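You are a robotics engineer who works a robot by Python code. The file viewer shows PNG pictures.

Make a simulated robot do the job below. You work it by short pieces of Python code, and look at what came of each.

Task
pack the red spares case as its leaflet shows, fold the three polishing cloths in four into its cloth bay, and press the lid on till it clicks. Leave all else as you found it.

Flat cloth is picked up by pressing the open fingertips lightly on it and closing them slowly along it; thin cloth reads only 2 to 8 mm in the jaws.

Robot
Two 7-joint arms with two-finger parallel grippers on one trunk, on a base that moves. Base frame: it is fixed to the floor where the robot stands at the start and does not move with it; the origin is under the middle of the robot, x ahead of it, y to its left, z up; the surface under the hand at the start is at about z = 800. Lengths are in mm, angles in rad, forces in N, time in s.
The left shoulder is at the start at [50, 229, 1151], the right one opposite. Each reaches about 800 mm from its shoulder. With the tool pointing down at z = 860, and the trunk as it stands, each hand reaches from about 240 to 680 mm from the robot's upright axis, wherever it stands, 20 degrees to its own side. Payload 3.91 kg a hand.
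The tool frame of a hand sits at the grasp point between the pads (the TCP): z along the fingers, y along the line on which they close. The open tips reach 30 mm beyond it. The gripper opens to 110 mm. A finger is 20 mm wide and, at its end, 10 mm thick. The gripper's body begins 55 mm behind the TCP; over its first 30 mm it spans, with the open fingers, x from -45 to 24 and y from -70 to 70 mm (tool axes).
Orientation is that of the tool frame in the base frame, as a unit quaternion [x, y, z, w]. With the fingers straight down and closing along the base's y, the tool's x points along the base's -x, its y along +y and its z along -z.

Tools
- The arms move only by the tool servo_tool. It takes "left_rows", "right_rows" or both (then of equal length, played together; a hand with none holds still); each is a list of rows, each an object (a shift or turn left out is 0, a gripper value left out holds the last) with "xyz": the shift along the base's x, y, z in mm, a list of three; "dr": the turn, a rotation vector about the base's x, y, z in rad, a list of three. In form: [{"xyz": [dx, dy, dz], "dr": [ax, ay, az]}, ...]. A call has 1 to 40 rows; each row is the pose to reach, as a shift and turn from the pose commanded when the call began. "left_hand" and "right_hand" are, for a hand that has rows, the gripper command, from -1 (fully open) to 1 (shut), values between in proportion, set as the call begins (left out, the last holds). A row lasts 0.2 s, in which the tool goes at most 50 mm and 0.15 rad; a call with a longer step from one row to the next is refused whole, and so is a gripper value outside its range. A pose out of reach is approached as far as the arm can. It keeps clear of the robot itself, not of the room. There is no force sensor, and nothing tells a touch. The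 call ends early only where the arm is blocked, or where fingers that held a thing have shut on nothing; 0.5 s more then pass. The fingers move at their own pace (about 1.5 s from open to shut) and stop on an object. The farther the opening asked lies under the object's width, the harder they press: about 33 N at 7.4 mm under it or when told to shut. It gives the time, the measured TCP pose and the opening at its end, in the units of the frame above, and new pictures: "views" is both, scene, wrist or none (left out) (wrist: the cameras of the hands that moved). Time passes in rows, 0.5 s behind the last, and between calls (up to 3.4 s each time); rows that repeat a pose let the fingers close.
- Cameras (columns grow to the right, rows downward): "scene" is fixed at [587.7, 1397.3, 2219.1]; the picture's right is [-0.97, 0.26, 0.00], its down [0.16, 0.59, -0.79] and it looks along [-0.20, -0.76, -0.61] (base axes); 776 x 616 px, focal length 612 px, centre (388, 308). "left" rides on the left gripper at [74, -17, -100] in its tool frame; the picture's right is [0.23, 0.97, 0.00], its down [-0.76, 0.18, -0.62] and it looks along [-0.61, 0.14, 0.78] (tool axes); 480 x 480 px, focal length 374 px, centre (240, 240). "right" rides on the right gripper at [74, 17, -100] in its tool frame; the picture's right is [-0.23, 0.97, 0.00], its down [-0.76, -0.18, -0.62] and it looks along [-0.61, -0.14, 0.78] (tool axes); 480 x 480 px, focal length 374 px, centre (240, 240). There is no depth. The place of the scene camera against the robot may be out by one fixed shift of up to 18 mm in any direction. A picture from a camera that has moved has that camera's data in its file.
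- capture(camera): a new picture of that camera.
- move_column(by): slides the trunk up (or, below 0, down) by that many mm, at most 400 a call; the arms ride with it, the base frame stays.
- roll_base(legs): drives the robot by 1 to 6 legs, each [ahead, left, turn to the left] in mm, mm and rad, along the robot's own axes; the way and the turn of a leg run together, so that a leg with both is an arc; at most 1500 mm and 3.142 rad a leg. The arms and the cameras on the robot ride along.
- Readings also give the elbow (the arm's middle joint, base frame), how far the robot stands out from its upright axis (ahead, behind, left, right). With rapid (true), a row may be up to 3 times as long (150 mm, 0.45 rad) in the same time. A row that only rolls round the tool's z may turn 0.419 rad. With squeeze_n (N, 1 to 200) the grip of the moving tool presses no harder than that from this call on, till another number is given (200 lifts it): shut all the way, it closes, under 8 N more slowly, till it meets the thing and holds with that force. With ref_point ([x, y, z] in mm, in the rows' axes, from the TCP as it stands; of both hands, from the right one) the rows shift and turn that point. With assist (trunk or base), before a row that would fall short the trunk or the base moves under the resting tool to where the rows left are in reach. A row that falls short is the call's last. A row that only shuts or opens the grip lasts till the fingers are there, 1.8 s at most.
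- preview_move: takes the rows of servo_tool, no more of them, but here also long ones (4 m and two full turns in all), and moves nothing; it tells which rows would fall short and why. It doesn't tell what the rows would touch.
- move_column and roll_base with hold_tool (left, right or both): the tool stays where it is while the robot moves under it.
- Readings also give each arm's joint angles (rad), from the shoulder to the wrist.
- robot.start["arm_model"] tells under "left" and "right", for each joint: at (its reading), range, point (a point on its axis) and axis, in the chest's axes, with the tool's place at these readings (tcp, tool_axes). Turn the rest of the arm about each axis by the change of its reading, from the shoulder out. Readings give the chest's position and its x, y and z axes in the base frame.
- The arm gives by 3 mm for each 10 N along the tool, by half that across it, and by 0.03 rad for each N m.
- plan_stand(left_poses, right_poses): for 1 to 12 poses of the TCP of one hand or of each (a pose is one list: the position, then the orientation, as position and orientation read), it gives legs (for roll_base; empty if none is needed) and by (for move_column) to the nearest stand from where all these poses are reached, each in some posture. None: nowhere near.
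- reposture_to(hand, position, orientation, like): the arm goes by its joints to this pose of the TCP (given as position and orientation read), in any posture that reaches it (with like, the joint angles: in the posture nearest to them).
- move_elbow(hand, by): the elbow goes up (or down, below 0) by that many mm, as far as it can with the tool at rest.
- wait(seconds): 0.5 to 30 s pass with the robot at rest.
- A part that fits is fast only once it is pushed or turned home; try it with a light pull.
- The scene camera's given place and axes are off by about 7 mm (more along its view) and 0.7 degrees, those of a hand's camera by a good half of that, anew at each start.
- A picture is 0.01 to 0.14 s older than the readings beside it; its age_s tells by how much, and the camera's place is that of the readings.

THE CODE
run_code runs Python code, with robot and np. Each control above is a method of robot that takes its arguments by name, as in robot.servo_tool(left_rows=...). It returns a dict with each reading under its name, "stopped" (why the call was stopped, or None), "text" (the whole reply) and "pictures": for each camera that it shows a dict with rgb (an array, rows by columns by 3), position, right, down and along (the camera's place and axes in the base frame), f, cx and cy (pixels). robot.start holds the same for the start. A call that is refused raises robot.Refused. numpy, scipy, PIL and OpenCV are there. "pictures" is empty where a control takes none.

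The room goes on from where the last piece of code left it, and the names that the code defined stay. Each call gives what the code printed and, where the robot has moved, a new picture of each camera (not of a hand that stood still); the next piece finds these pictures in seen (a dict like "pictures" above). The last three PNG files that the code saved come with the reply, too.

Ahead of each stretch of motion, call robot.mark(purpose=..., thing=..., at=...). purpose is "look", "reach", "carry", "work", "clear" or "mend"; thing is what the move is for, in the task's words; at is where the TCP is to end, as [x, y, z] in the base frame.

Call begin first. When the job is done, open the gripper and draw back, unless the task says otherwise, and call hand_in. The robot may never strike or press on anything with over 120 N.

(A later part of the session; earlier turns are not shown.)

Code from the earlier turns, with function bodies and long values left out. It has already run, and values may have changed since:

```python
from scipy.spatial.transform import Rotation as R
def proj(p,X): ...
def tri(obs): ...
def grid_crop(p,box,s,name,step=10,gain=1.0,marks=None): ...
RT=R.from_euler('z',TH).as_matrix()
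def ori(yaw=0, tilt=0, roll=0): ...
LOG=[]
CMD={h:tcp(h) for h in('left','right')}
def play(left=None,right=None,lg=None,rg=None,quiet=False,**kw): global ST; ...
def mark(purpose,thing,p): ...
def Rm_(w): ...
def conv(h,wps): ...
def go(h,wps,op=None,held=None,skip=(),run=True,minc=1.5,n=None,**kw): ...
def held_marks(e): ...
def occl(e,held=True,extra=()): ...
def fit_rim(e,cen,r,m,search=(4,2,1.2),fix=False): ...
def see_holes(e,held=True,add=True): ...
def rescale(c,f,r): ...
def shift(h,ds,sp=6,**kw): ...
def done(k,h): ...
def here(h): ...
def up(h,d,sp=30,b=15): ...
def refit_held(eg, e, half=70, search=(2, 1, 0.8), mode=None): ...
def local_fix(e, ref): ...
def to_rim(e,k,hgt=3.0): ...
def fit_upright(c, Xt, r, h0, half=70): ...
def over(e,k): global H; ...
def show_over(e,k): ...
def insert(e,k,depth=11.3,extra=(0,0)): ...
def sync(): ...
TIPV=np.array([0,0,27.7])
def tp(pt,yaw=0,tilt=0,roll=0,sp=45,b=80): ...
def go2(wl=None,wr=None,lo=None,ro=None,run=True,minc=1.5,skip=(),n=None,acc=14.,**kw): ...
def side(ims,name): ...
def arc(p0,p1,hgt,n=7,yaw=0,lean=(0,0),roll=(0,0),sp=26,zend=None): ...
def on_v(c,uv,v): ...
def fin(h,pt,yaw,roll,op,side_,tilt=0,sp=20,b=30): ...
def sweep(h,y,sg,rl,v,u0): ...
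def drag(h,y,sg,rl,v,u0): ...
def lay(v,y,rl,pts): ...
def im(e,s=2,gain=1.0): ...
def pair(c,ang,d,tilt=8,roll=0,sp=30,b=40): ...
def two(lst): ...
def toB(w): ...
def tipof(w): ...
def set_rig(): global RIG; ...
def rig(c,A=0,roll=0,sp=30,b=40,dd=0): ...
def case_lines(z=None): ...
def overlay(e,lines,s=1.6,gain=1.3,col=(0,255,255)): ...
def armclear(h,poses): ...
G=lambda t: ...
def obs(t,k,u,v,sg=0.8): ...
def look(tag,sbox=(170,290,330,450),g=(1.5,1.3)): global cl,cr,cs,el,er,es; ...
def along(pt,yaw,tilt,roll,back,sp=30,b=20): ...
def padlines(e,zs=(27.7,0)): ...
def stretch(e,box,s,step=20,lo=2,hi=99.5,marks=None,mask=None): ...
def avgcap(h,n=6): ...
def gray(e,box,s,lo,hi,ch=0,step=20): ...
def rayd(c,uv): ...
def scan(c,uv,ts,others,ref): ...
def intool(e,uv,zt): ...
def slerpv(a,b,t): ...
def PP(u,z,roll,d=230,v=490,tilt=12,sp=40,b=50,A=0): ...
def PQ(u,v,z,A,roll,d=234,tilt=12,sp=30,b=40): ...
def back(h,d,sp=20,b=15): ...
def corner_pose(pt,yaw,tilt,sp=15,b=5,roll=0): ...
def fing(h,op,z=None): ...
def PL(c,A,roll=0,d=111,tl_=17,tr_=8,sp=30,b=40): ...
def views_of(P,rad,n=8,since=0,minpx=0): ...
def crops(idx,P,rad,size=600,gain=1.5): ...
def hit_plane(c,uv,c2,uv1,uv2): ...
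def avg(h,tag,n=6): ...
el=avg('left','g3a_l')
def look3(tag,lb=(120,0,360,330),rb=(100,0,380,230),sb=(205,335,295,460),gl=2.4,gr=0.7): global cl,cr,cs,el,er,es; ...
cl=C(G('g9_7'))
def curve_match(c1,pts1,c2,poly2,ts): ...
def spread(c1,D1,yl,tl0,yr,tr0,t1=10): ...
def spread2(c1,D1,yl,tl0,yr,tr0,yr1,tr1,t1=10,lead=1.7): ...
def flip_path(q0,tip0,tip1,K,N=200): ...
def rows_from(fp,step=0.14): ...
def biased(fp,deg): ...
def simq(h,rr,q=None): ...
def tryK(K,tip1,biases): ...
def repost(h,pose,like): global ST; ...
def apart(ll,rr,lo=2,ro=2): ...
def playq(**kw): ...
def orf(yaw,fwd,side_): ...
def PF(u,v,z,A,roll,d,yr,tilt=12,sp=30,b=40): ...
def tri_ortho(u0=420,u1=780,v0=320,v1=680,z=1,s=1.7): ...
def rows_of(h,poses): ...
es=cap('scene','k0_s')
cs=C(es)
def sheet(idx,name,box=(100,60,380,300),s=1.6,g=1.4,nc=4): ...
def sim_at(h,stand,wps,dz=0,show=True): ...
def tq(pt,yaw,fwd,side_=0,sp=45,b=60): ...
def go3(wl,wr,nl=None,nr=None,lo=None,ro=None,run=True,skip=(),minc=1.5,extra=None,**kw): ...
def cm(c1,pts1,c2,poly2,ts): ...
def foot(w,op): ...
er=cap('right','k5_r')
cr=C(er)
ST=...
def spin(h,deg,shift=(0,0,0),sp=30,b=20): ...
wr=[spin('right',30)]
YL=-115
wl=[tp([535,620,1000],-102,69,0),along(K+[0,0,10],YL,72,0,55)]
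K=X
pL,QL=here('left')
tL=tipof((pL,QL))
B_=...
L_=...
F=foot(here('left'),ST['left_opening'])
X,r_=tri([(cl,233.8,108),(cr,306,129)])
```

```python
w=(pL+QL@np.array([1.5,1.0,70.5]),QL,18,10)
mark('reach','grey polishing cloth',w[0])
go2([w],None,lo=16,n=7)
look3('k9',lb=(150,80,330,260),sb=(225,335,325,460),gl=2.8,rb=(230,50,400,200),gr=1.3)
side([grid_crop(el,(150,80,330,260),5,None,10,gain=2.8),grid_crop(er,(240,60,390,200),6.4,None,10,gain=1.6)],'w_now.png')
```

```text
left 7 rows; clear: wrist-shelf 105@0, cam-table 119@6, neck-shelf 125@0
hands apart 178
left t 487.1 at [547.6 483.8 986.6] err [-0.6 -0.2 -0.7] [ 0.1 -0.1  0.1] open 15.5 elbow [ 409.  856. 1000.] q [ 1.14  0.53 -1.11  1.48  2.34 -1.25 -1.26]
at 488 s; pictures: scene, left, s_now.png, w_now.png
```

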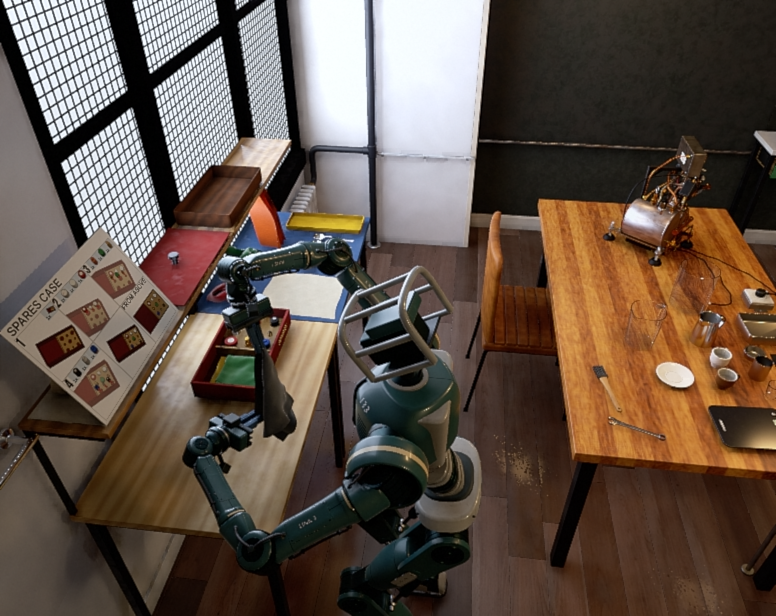

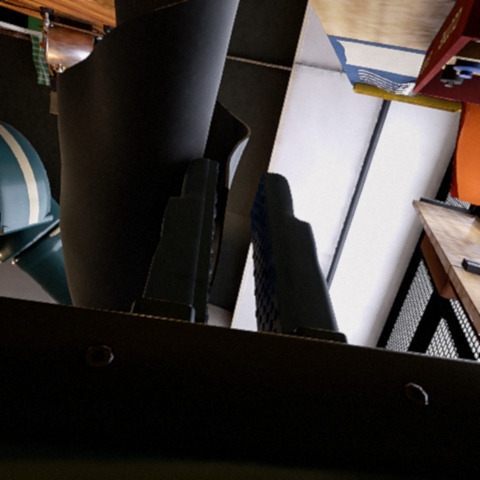

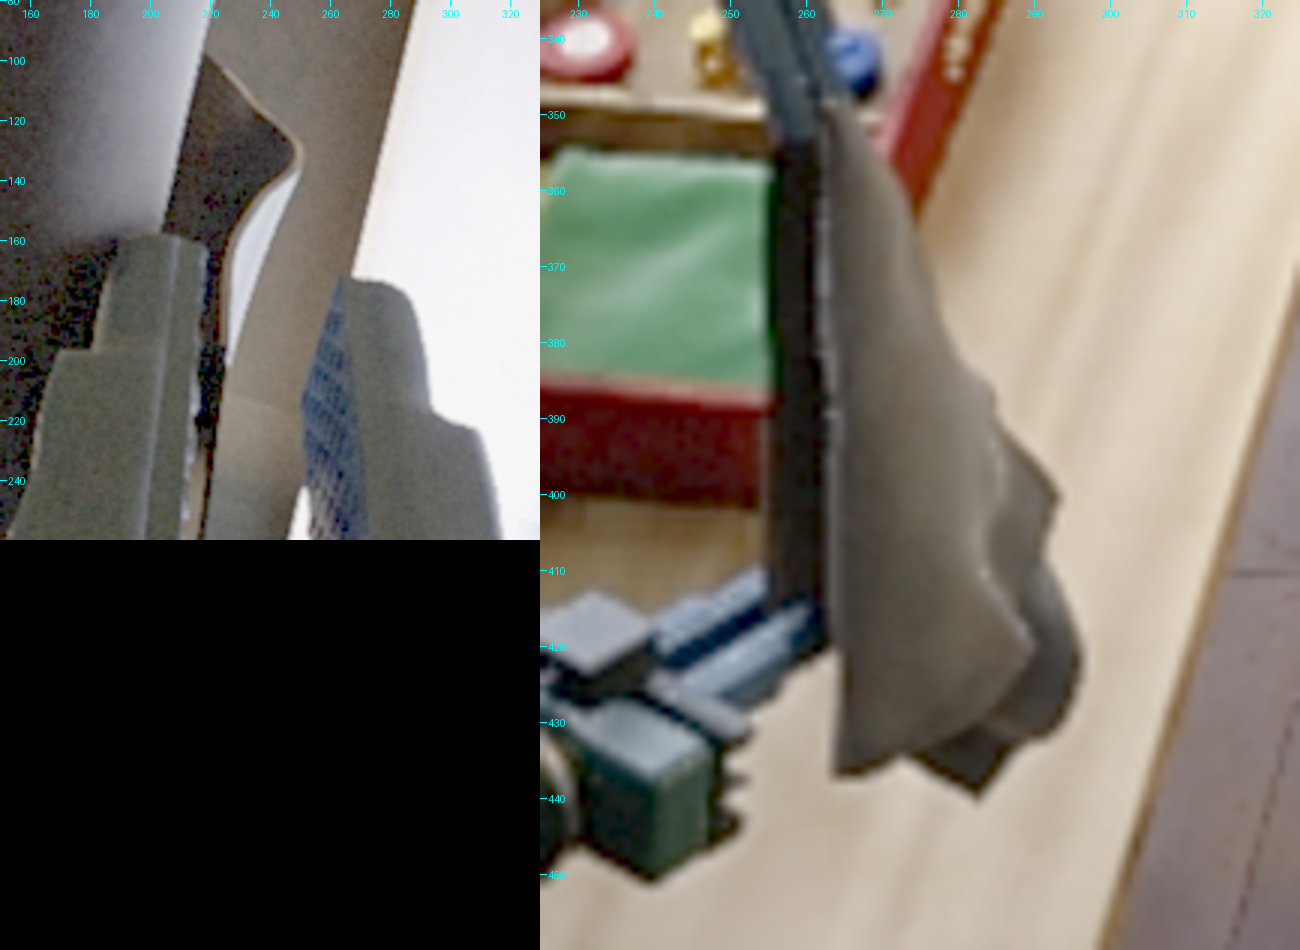

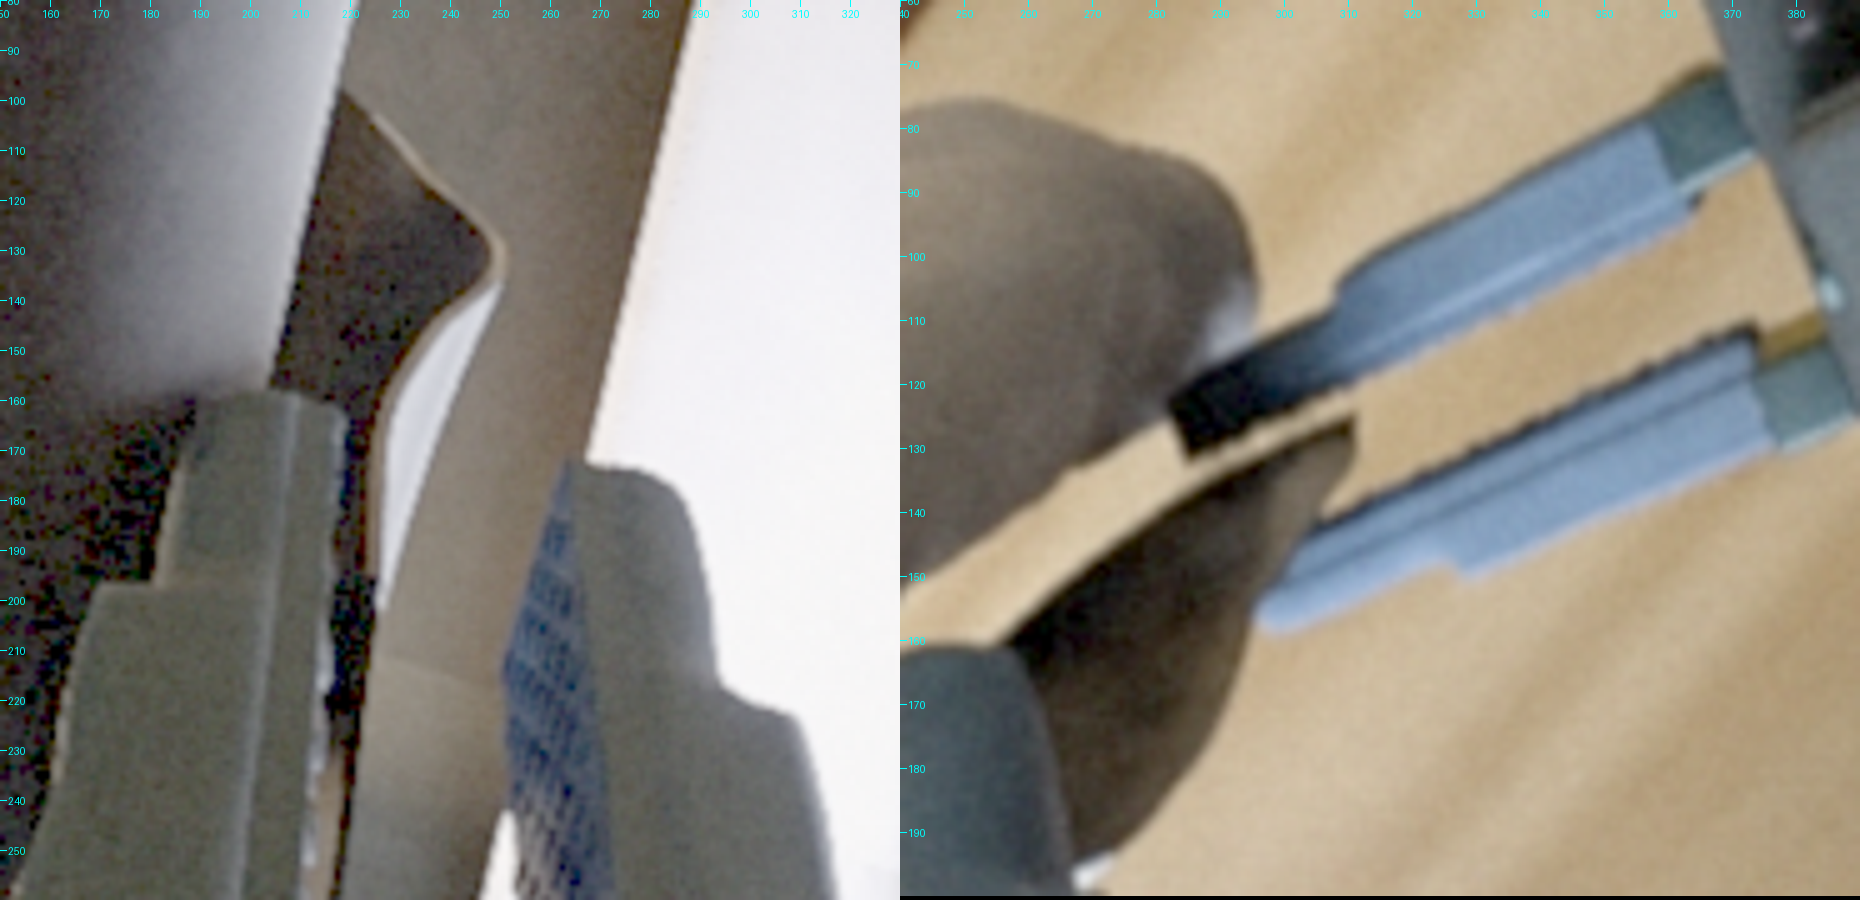

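```python
pL,QL=here('left'); tL=tipof((pL,QL))
X,r_=tri([(cl,224.5,196),(cr,309,123.5)]); print(X.round(1),r_,((X-tL)@QL).round(1))
mark('work','grey polishing cloth',pL)
play(left=[CMD['left']]*2,lg=0,squeeze_n=25)
look3('k10',lb=(150,80,330,260),sb=(225,335,325,460),gl=2.8,rb=(230,50,400,200),gr=1.3)
side([grid_crop(el,(150,80,330,260),5,None,10,gain=2.8),grid_crop(er,(240,60,390,200),6.4,None,10,gain=1.6)],'w_now.png')
print(np.linalg.norm(tL-tipof(here('right'))))
```

```text
[540.3 477.6 976.3] [array([1.8, 0.6]), array([-0.4, -0.6])] [  9.   -4.  -19.4]
left t 489.4 at [547.7 484.  986.8] err [-0.5  0.1 -0.5] [ 0.1 -0.1  0.1] open 1.8 elbow [ 409.  856. 1000.] q [ 1.14  0.53 -1.11  1.48  2.34 -1.25 -1.26]
229.0556118281084
at 490 s; pictures: scene, left, s_now.png, w_now.png
```

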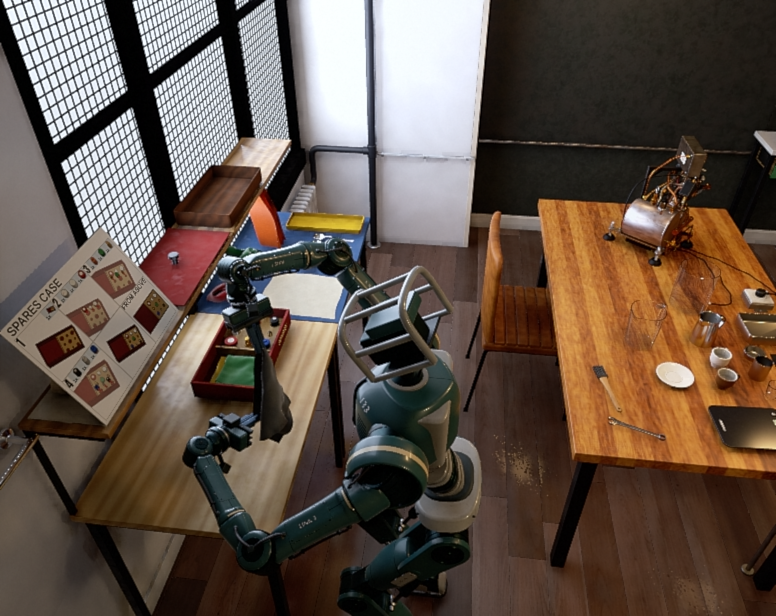

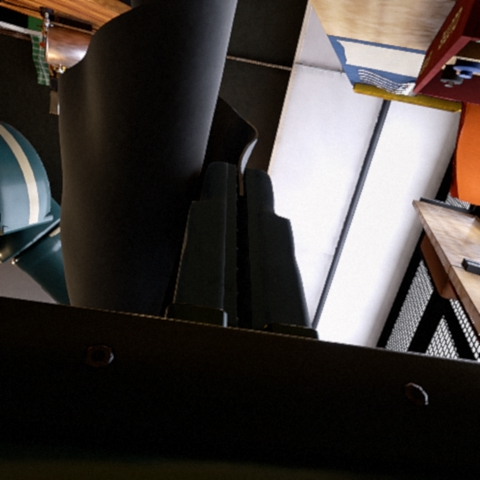

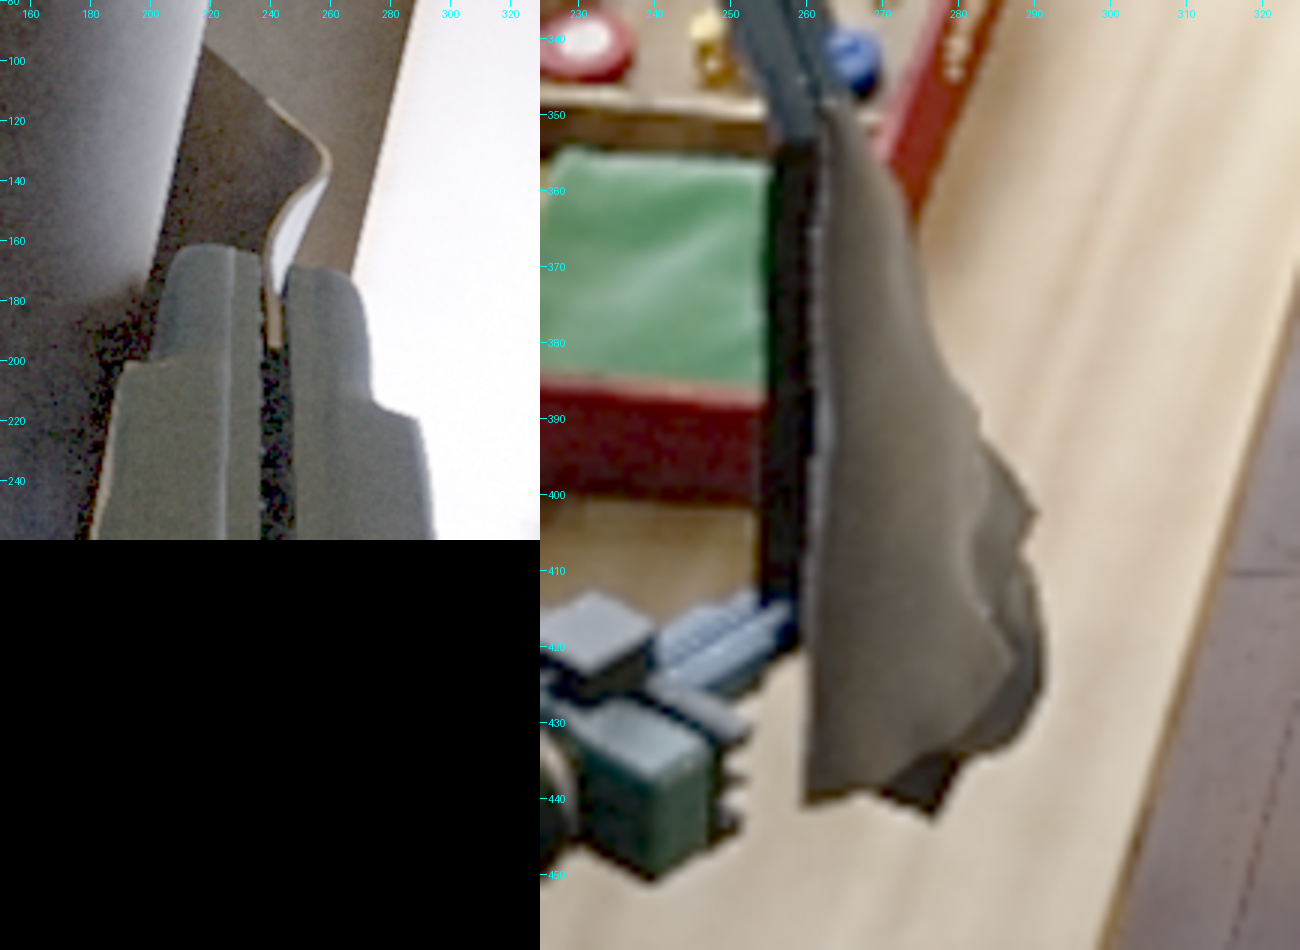

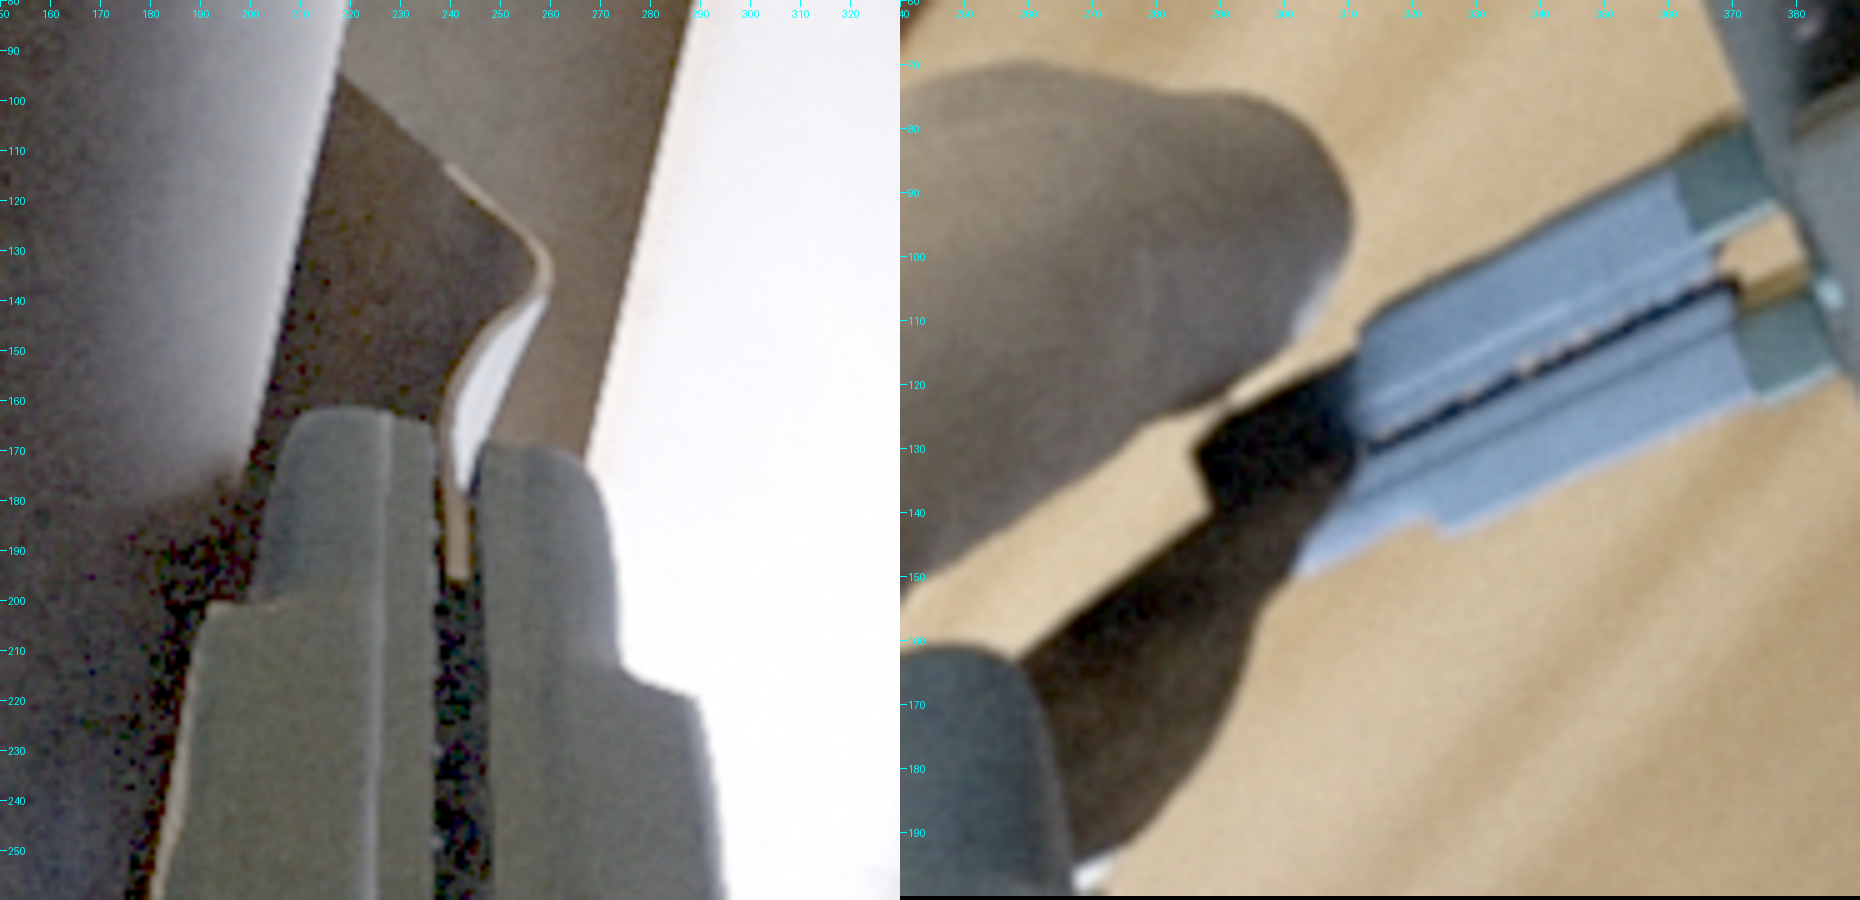

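```python
for i,e in enumerate(LOG):
    if 342<=i<=377 and e['name']!='scene' and 'tR' in e:
        Q=RT.T@e['tR']; p=RT.T@e['tp']; t=p+Q@np.array(TIPV)
        yaw=np.degrees(np.arctan2(-Q[0,1],Q[1,1]))
        print(i,e['tag'],e['name'],t.round(0),'z',Q[:,2].round(2),'yaw',round(yaw),'q',e['q'].round(2),round(e['open'],1))
sheet([342,343,345,346,348,349,351,352,354,355,357,358],'w_now.png',box=(0,0,480,340),s=0.95,g=1.3)
def spread3(c1,D1,Ql1,yr0,yr1,fs0,fs1,lead=1.4,n=8):
    (pl,Ql0),(pr,Qr0)=here('left'),here('right'); tl,trr=tipof((pl,Ql0)),tipof((pr,Qr0)); c0=(tl+trr)/2; d0=tl-trr; wl=[];wr=[]; c1=np.array(c1,float)
    rl=R.from_matrix(Ql1@Ql0.T).as_rotvec()
    for s in np.linspace(0,1,n+1)[1:]:
        t=s**1.3; c=c0+(c1-c0)*t; e=slerpv(d0,np.array([0,1.,0]),t); D=np.linalg.norm(d0)+(D1-np.linalg.norm(d0))*min(1,t*3); k=min(1,s*lead)
        Q=R.from_rotvec(rl*t).as_matrix()@Ql0; wl.append((c+e*D/2-Q@np.array(TIPV),Q,35,30))
        f=np.array(fs0)+(np.array(fs1)-np.array(fs0))*k; wr.append(tq(c-e*D/2,yr0+(yr1-yr0)*k,f[0],f[1],35,30))
    return wl,wr
Qr=here('right')[1]; fs0=(np.degrees(np.arctan2(Qr[0,2],-Qr[2,2])),np.degrees(np.arcsin(Qr[1,2]))); print(fs0, np.degrees(np.linalg.norm(R.from_matrix(orf(320,*fs0)@Qr.T).as_rotvec())))
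wl,wr=spread3([482,490,1098],212,ori(-90,10,0),320,408,fs0,(2,11))
pa=go2(wl,wr,run=False); armclear('left',pa['left']); armclear('right',pa['right'])
```

```text
342 g14_l left [ 575.  597. 1105.] z [-0.   -0.17 -0.99] yaw -90 q [ 1.9   0.65 -1.28  1.78  2.02 -1.81 -0.3 ] 1.8
343 g14_r right [ 575.  385. 1105.] z [ 0.16  0.15 -0.97] yaw 51 q [ 2.45  0.65 -1.9   1.91 -0.94  1.38 -2.88] 1.8
345 g15_l left [707. 612. 837.] z [ 0.03 -0.21 -0.98] yaw -89 q [ 1.43  0.36 -1.48  0.94  1.61 -1.38 -1.  ] 1.8
346 g15_r right [708. 369. 837.] z [ 0.02  0.21 -0.98] yaw 11 q [ 1.66  0.3  -2.    0.92 -1.07  1.18 -2.83] 1.8
348 g16_l left [545. 599. 873.] z [ 0.51 -0.15 -0.84] yaw -80 q [ 1.47  0.81 -1.63  2.23  0.9  -1.29  0.06] 1.8
349 g16_r right [556. 353. 873.] z [ 0.47  0.23 -0.85] yaw 70 q [ 2.02  0.77 -2.26  2.19 -2.09  0.79 -2.8 ] 1.8
351 g17_l left [504. 598. 817.] z [ 0.6  -0.15 -0.79] yaw -80 q [ 1.28  0.81 -1.76  2.35  0.48 -1.34  0.25] 1.8
352 g17_r right [510. 350. 818.] z [ 0.57  0.22 -0.79] yaw 88 q [ 1.84  0.78 -2.36  2.35 -2.66  0.93 -2.7 ] 1.8
354 g18_l left [488. 602. 839.] z [ 0.6  -0.15 -0.79] yaw -80 q [ 1.31  0.84 -1.73  2.44  0.52 -1.39  0.26] 14.0
355 g18_r right [493. 343. 840.] z [ 0.57  0.22 -0.79] yaw 88 q [ 1.92  0.84 -2.37  2.44 -2.62  0.96 -2.73] 14.0
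357 g19_l left [491. 475. 819.] z [ 0.38  0.01 -0.93] yaw 2 q [ 1.19  0.24 -1.5   1.98  0.83 -1.74  1.67] 41.8
358 g19_r right [604. 473. 830.] z [-0.14 -0.   -0.99] yaw -179 q [ 1.79  0.02 -2.21  1.11 -0.93  1.23  0.84] 41.8
360 g20_l left [492. 476. 808.] z [ 0.38  0.01 -0.92] yaw 2 q [ 1.17  0.25 -1.52  1.96  0.8  -1.72  1.66] 41.8
361 g20_r right [606. 473. 808.] z [-0.14 -0.   -0.99] yaw -179 q [ 1.74  0.01 -2.22  1.08 -0.95  1.2   0.83] 41.8
363 g21_l left [493. 475. 808.] z [ 0.39  0.02 -0.92] yaw 2 q [ 1.17  0.24 -1.52  1.96  0.8  -1.72  1.66] 28.4
364 g21_r right [607. 474. 808.] z [-0.13 -0.   -0.99] yaw -179 q [ 1.75  0.01 -2.22  1.08 -0.95  1.2   0.83] 28.4
366 g22_l left [492. 476. 952.] z [ 0.3   0.01 -0.95] yaw 2 q [ 1.6   0.24 -1.42  1.95  1.35 -1.75  1.7 ] 3.6
367 g22_r right [605. 474. 953.] z [-0.14 -0.01 -0.99] yaw -179 q [ 1.99  0.05 -2.11  1.1  -0.84  1.44  0.83] 3.2
369 g23_l left [588. 224. 951.] z [ 0.01 -0.29 -0.96] yaw -89 q [ 1.47  0.68 -1.28  2.13  1.65 -1.51 -0.11] 3.6
370 g23_r right [588. 109. 952.] z [-0.    0.14 -0.99] yaw 91 q [ 2.46  0.32 -2.34  2.07 -0.78  0.82  2.68] 3.2
372 g24_l left [760. 210. 839.] z [-0.2  -0.29 -0.94] yaw -93 q [ 1.33  0.29 -1.35  1.08  1.66 -1.54 -0.85] 3.6
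373 g24_r right [761.  93. 839.] z [-0.21  0.33 -0.92] yaw 94 q [ 1.73  0.32 -2.14  1.12 -0.74  1.16  2.05] 3.2
375 g25_l left [676. 235. 950.] z [ 0.34 -0.25 -0.91] yaw -79 q [ 1.48  0.68 -1.34  2.08  1.3  -1.44 -0.05] 15.5
376 g25_r right [688.  83. 952.] z [ 0.29  0.28 -0.92] yaw 90 q [ 2.31  0.54 -2.31  2.02 -1.3   0.71  2.78] 16.2
(np.float64(-12.390353193713924), np.float64(11.351016634405998)) 0.5330044705430328
left 19 rows; clear: cam-table 123@0, wrist-shelf 137@1, neck-shelf 157@1
right 19 rows; clear: body-leaflet 184@0, wrist-leaflet 199@0, body-shelf 206@0
hands apart 119
every row is in reach
left arm clear 130 @ 0 ik err 0.2 q end [ 1.91  0.69 -1.3   1.87  2.03 -1.77 -0.26] elbow [ 389.  898. 1197.]
right arm clear 191 @ 0 ik err 0.2 q end [ 2.15  0.7  -1.59  1.88 -1.    1.57 -2.75] elbow [ 361.   72. 1245.]
at 491 s; pictures: scene, w_now.png
```

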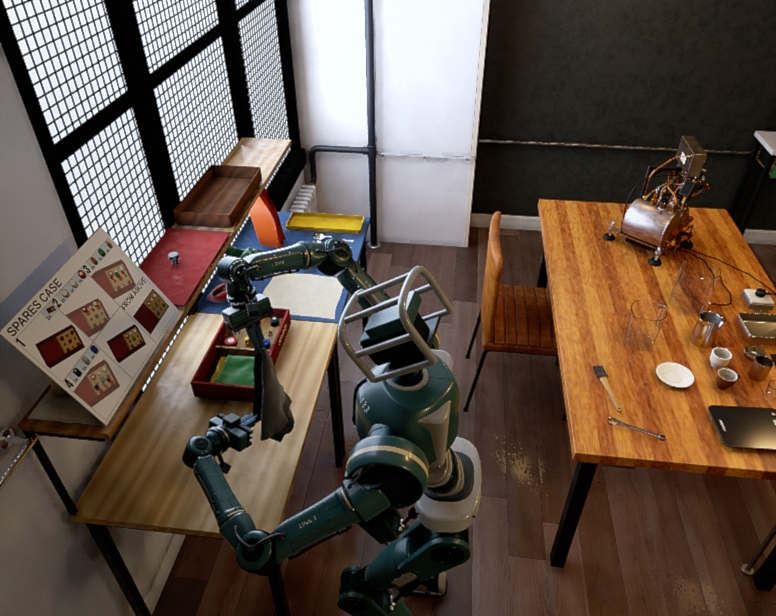

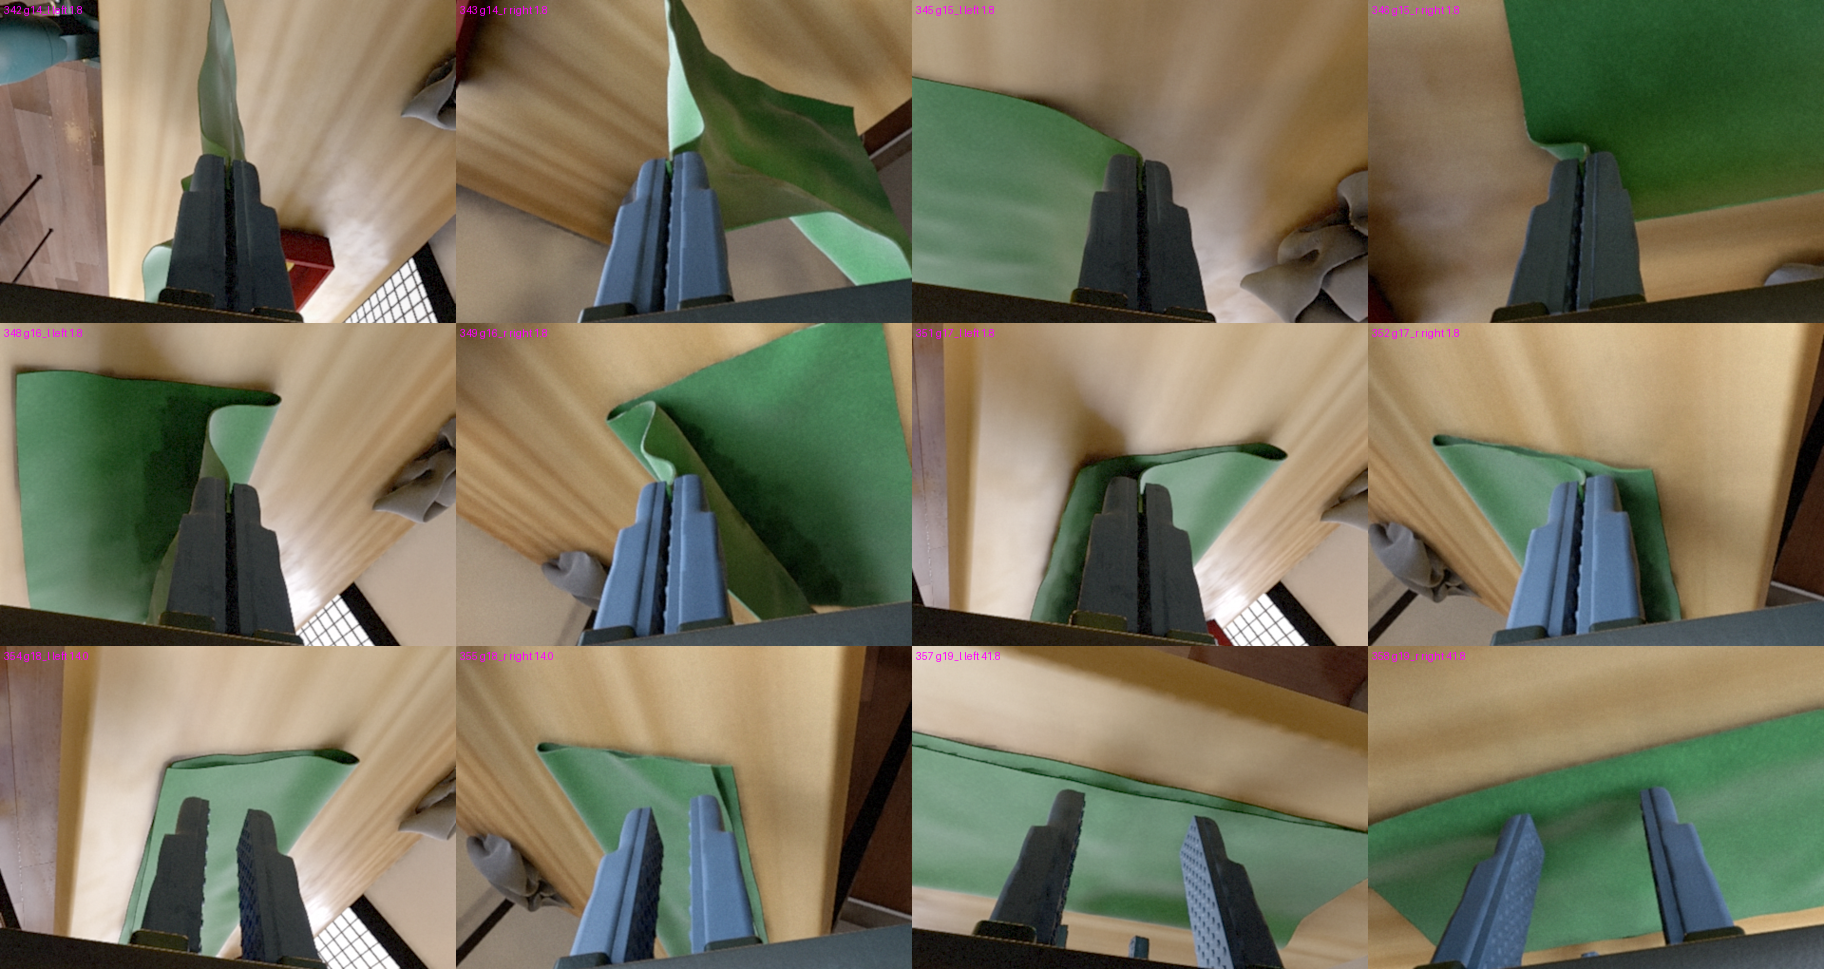

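```python
dd=[np.linalg.norm(tipof(a)-tipof(b)) for a,b in zip(pa['left'],pa['right'])]; print(np.round(dd))
assert max(dd)<233
mark('work','grey polishing cloth',wl[-1][0])
go2(wl,wr,n=22)
look('k11',(215,340,335,480),g=(1.8,1.4))
```

```text
[230. 229. 226. 224. 222. 220. 218. 217. 217. 217. 217. 217. 218. 218. 219. 219. 219. 216. 215.]
left 22 rows; clear: cam-table 122@0, wrist-shelf 137@1, neck-shelf 157@1
right 22 rows; clear: body-leaflet 184@0, wrist-leaflet 198@0, body-shelf 206@0
hands apart 119
left t 495.5 at [ 482.5  603.3 1125.7] err [-0.3 -0.2 -0.1] [ 0.1 -0.2 -0.2] open 1.8 elbow [ 388.  899. 1197.] q [ 1.91  0.7  -1.3   1.87  2.03 -1.77 -0.26]
right t 495.5 at [ 482.1  378.  1126.2] err [-0.8 -0.3 -0.2] [ 0.1  0.1 -0.3] open 2.2 elbow [ 360.   72. 1245.] q [ 2.15  0.7  -1.59  1.88 -1.    1.57 -2.75]
at 496 s; pictures: scene, right, left, w_now.png, s_now.png
```

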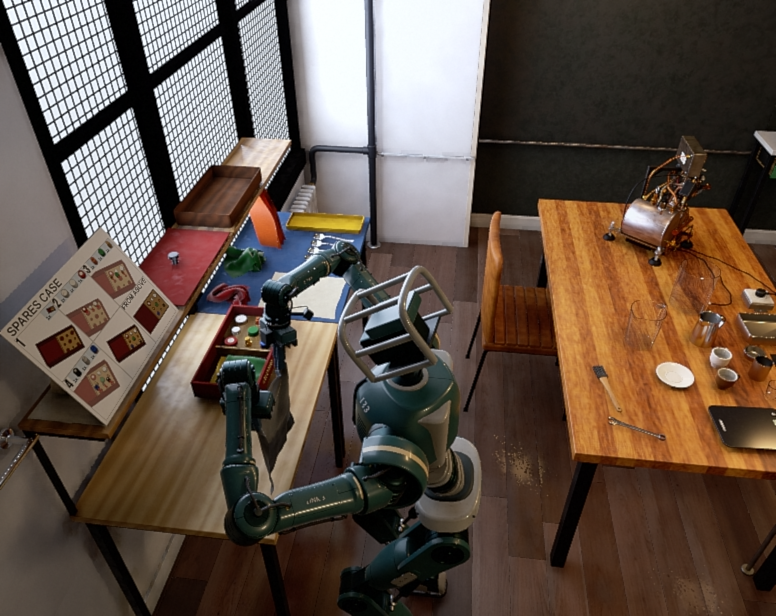

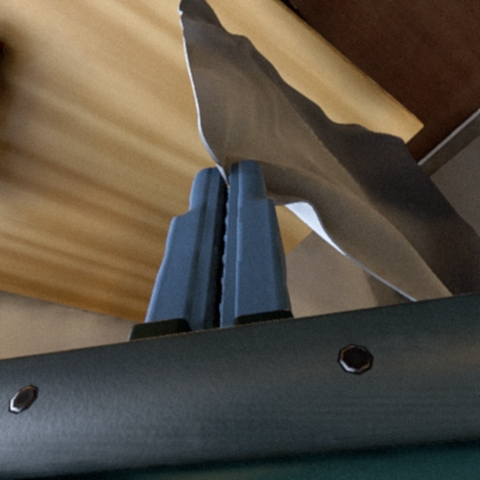

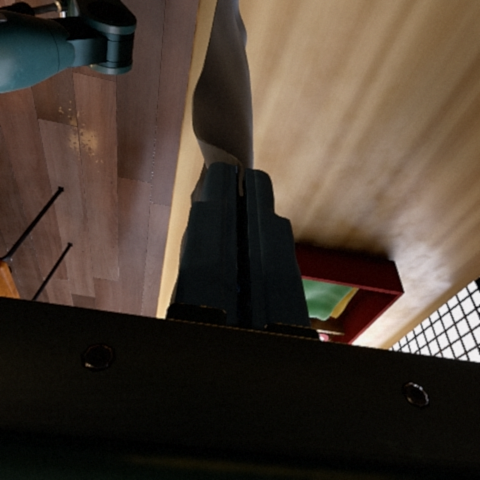

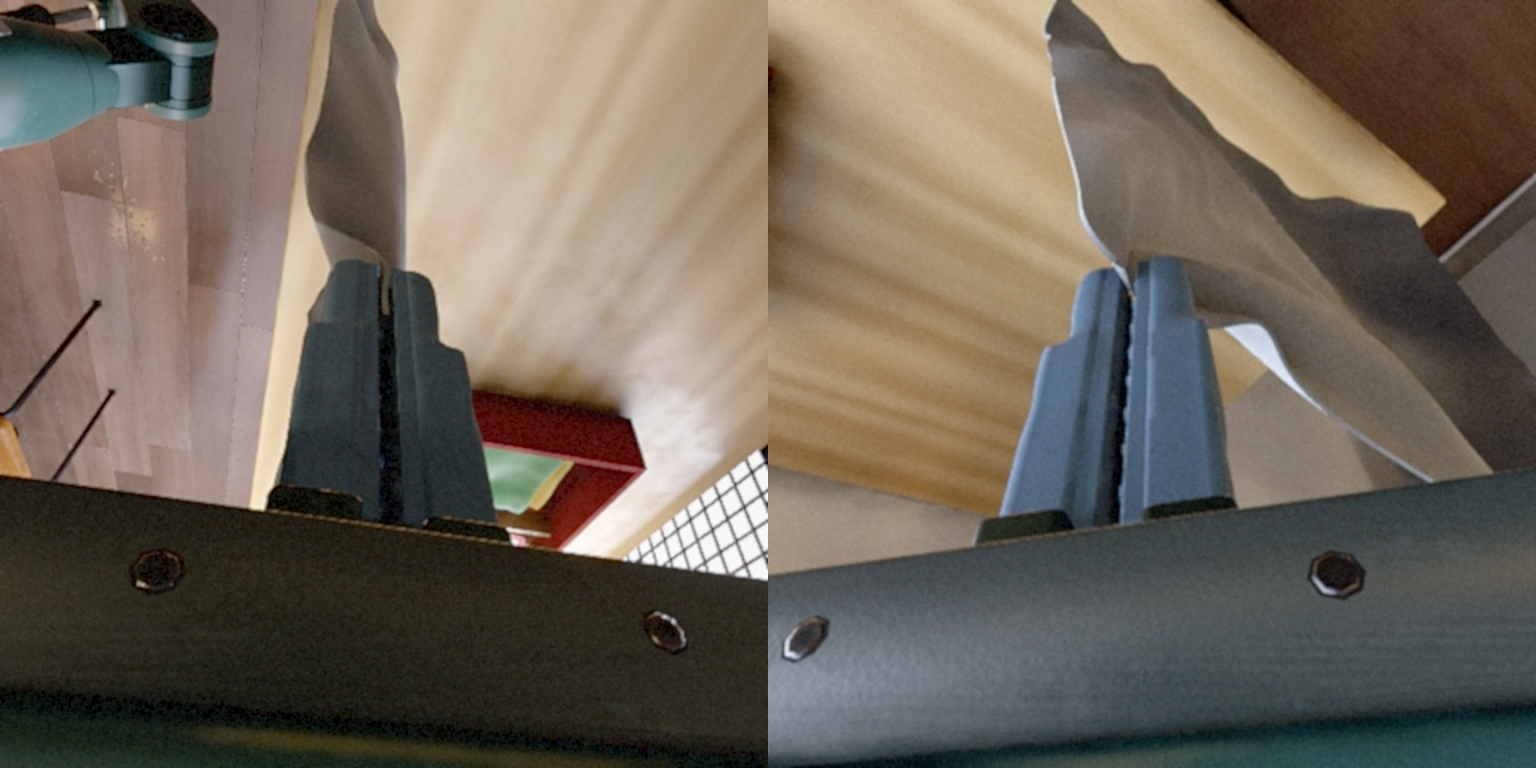

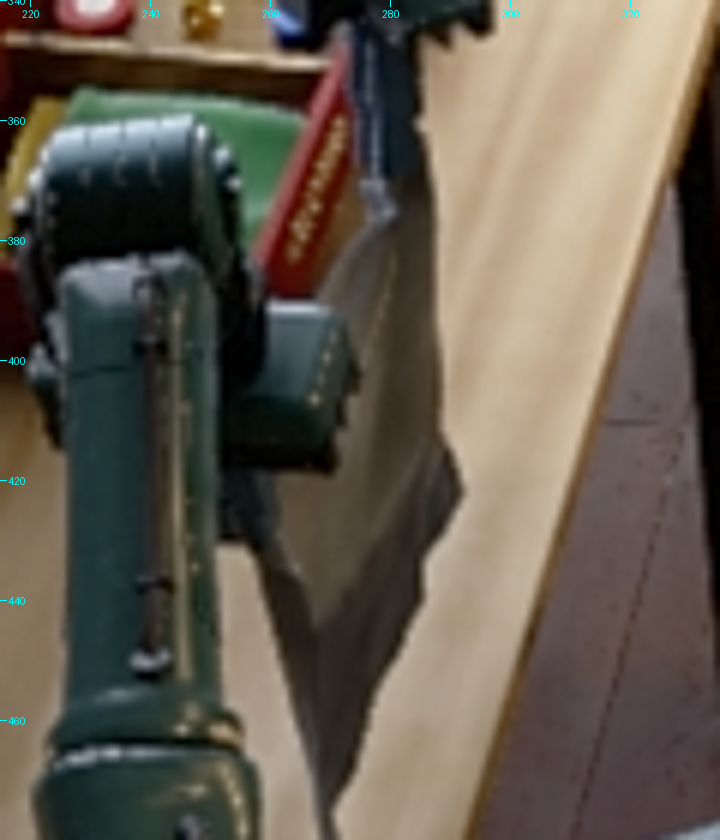

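```python
side([grid_crop(er,(150,0,480,320),3,None,20,gain=1.6),grid_crop(es,(235,350,315,500),6.4,None,10,gain=2.0)],'w_now.png')
A_,r_=tri([(cr,181,-2),(cs,292.3,422)]); print(A_.round(0),r_)
B_,r_=tri([(cr,403,136),(cs,271,477)]); print(B_.round(0),r_, np.linalg.norm(A_-B_))
print(tipof(here('left')).round(0),tipof(here('right')).round(0))
```

```text
[480. 370. 861.] [array([ 0.7, -2.1]), array([-0.5, -0.1])]
[463. 600. 909.] [array([-5.4,  8.1]), array([3.4, 0.5])] 235.77930978999748
[ 482.  596. 1098.] [ 482.  384. 1098.]
at 496 s; pictures: w_now.png
```

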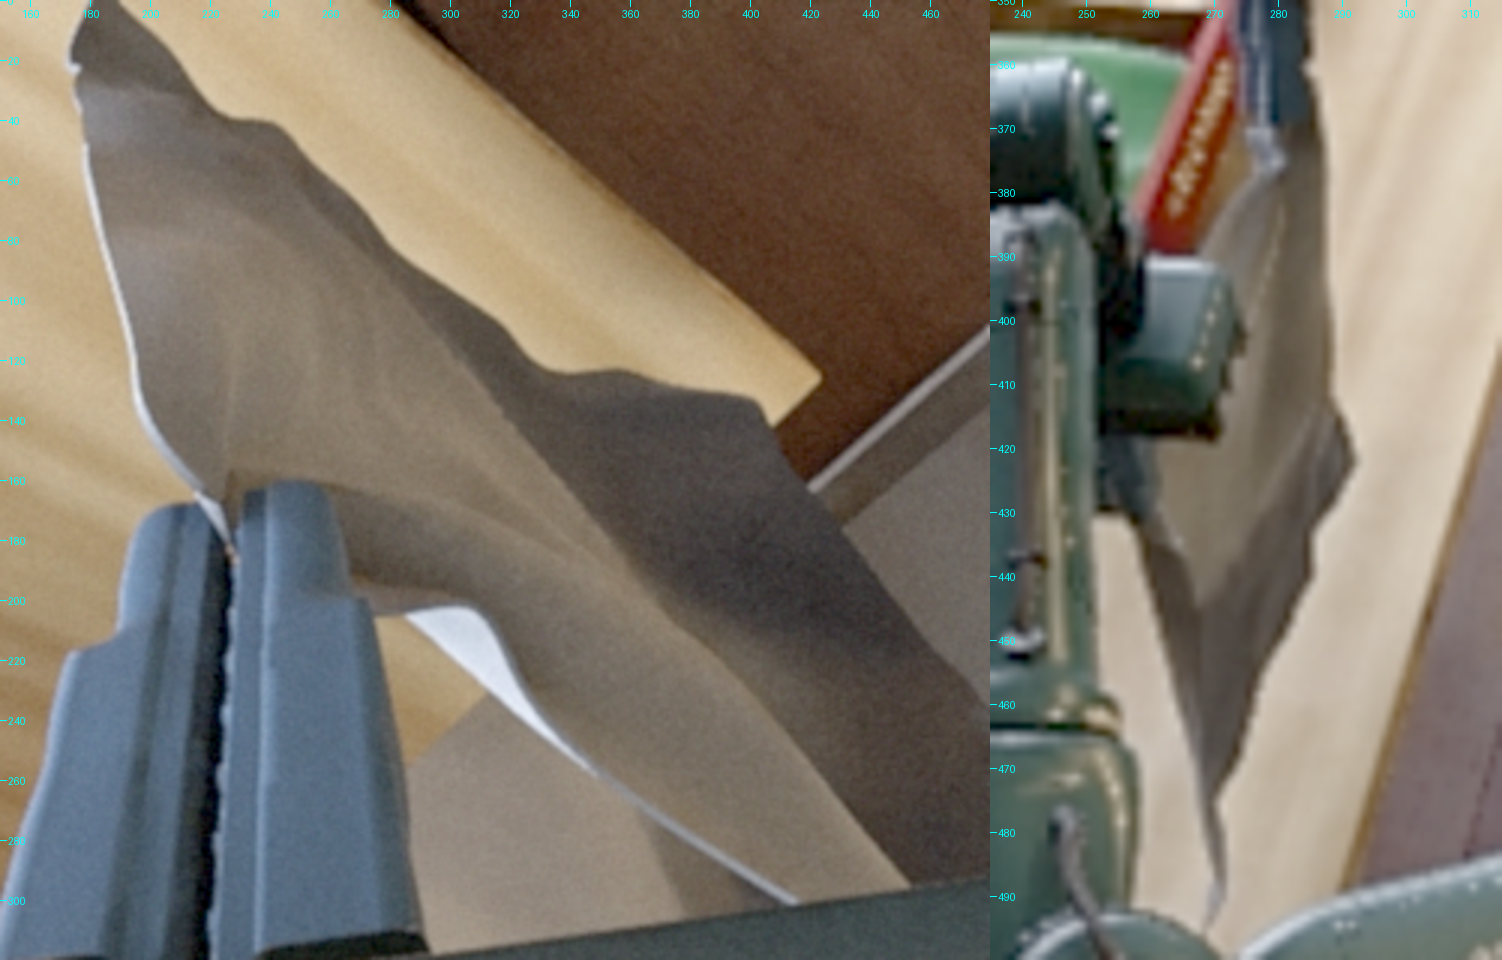

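```python
W_=[PF(452,490,1078,0,-3,219,47),PF(426,490,1030,0,-8,230,45),PF(433,490,985,0,-12,233,42),PF(510,490,930,0,-14,233,33),PF(620,490,875,0,-8,233,21),PF(704,490,838,0,2,231,12)]
wl,wr=two(W_)
pa=go2(wl,wr,run=False); armclear('left',pa['left']); armclear('right',pa['right'])
print(np.round([np.linalg.norm(tipof(a)-tipof(b)) for a,b in zip(pa['left'],pa['right'])]))
print(np.round([q[6] for q,e in simq('right',pa['right'])],2))
```

```text
left 16 rows; clear: finger-table 36@15, wrist-shelf 75@15, wrist-leaflet 104@15
right 16 rows; clear: finger-table 36@15, body-wL 44@15, body-wF 71@12
hands apart 124
every row is in reach
left arm clear 69 @ 15 ik err 0.3 q end [ 1.45  0.4  -1.54  1.04  1.63 -1.35 -0.94] elbow [ 445.  818. 1074.]
right arm clear 66 @ 15 ik err 0.2 q end [ 1.61  0.34 -1.88  1.   -1.22  1.2  -2.77] elbow [ 450.  170. 1115.]
[217. 222. 228. 233. 235. 236. 236. 236. 236. 237. 237. 237. 237. 237. 237. 237.]
[-2.73 -2.69 -2.65 -2.63 -2.63 -2.64 -2.66 -2.68 -2.69 -2.71 -2.72 -2.73 -2.75 -2.75 -2.76 -2.77]
at 497 s; pictures: scene
```

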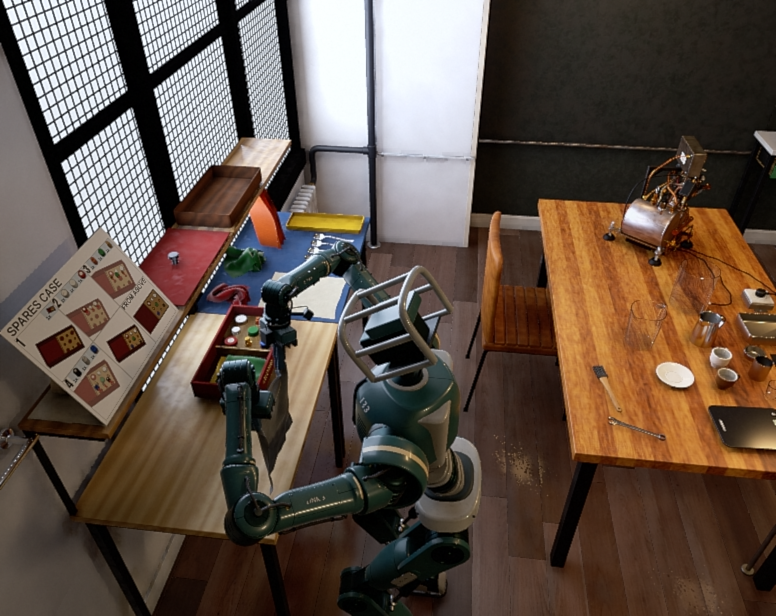

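```python
mark('work','grey polishing cloth',wl[-1][0])
go2(wl,wr,n=24)
look('k12',None,g=(1.6,1.4)); tri_ortho()
```

```text
left 24 rows; clear: finger-table 36@23, wrist-shelf 75@23, wrist-leaflet 104@23
right 24 rows; clear: finger-table 36@23, body-wL 44@23, body-wF 70@19
hands apart 122
left t 502.3 at [703.7 614.1 864.5] err [-1.  -1.  -1.2] [-0.2 -0.1 -0.1] open 1.8 elbow [ 446.  818. 1072.] q [ 1.45  0.4  -1.54  1.05  1.64 -1.34 -0.93]
right t 502.3 at [703.9 368.  865.5] err [-2.   1.3 -0.9] [0.1 0.3 0.6] open 2.2 elbow [ 451.  171. 1116.] q [ 1.63  0.34 -1.9   1.01 -1.19  1.19 -2.78]
at 502 s; pictures: scene, right, left, w_now.png, s_now.png
```

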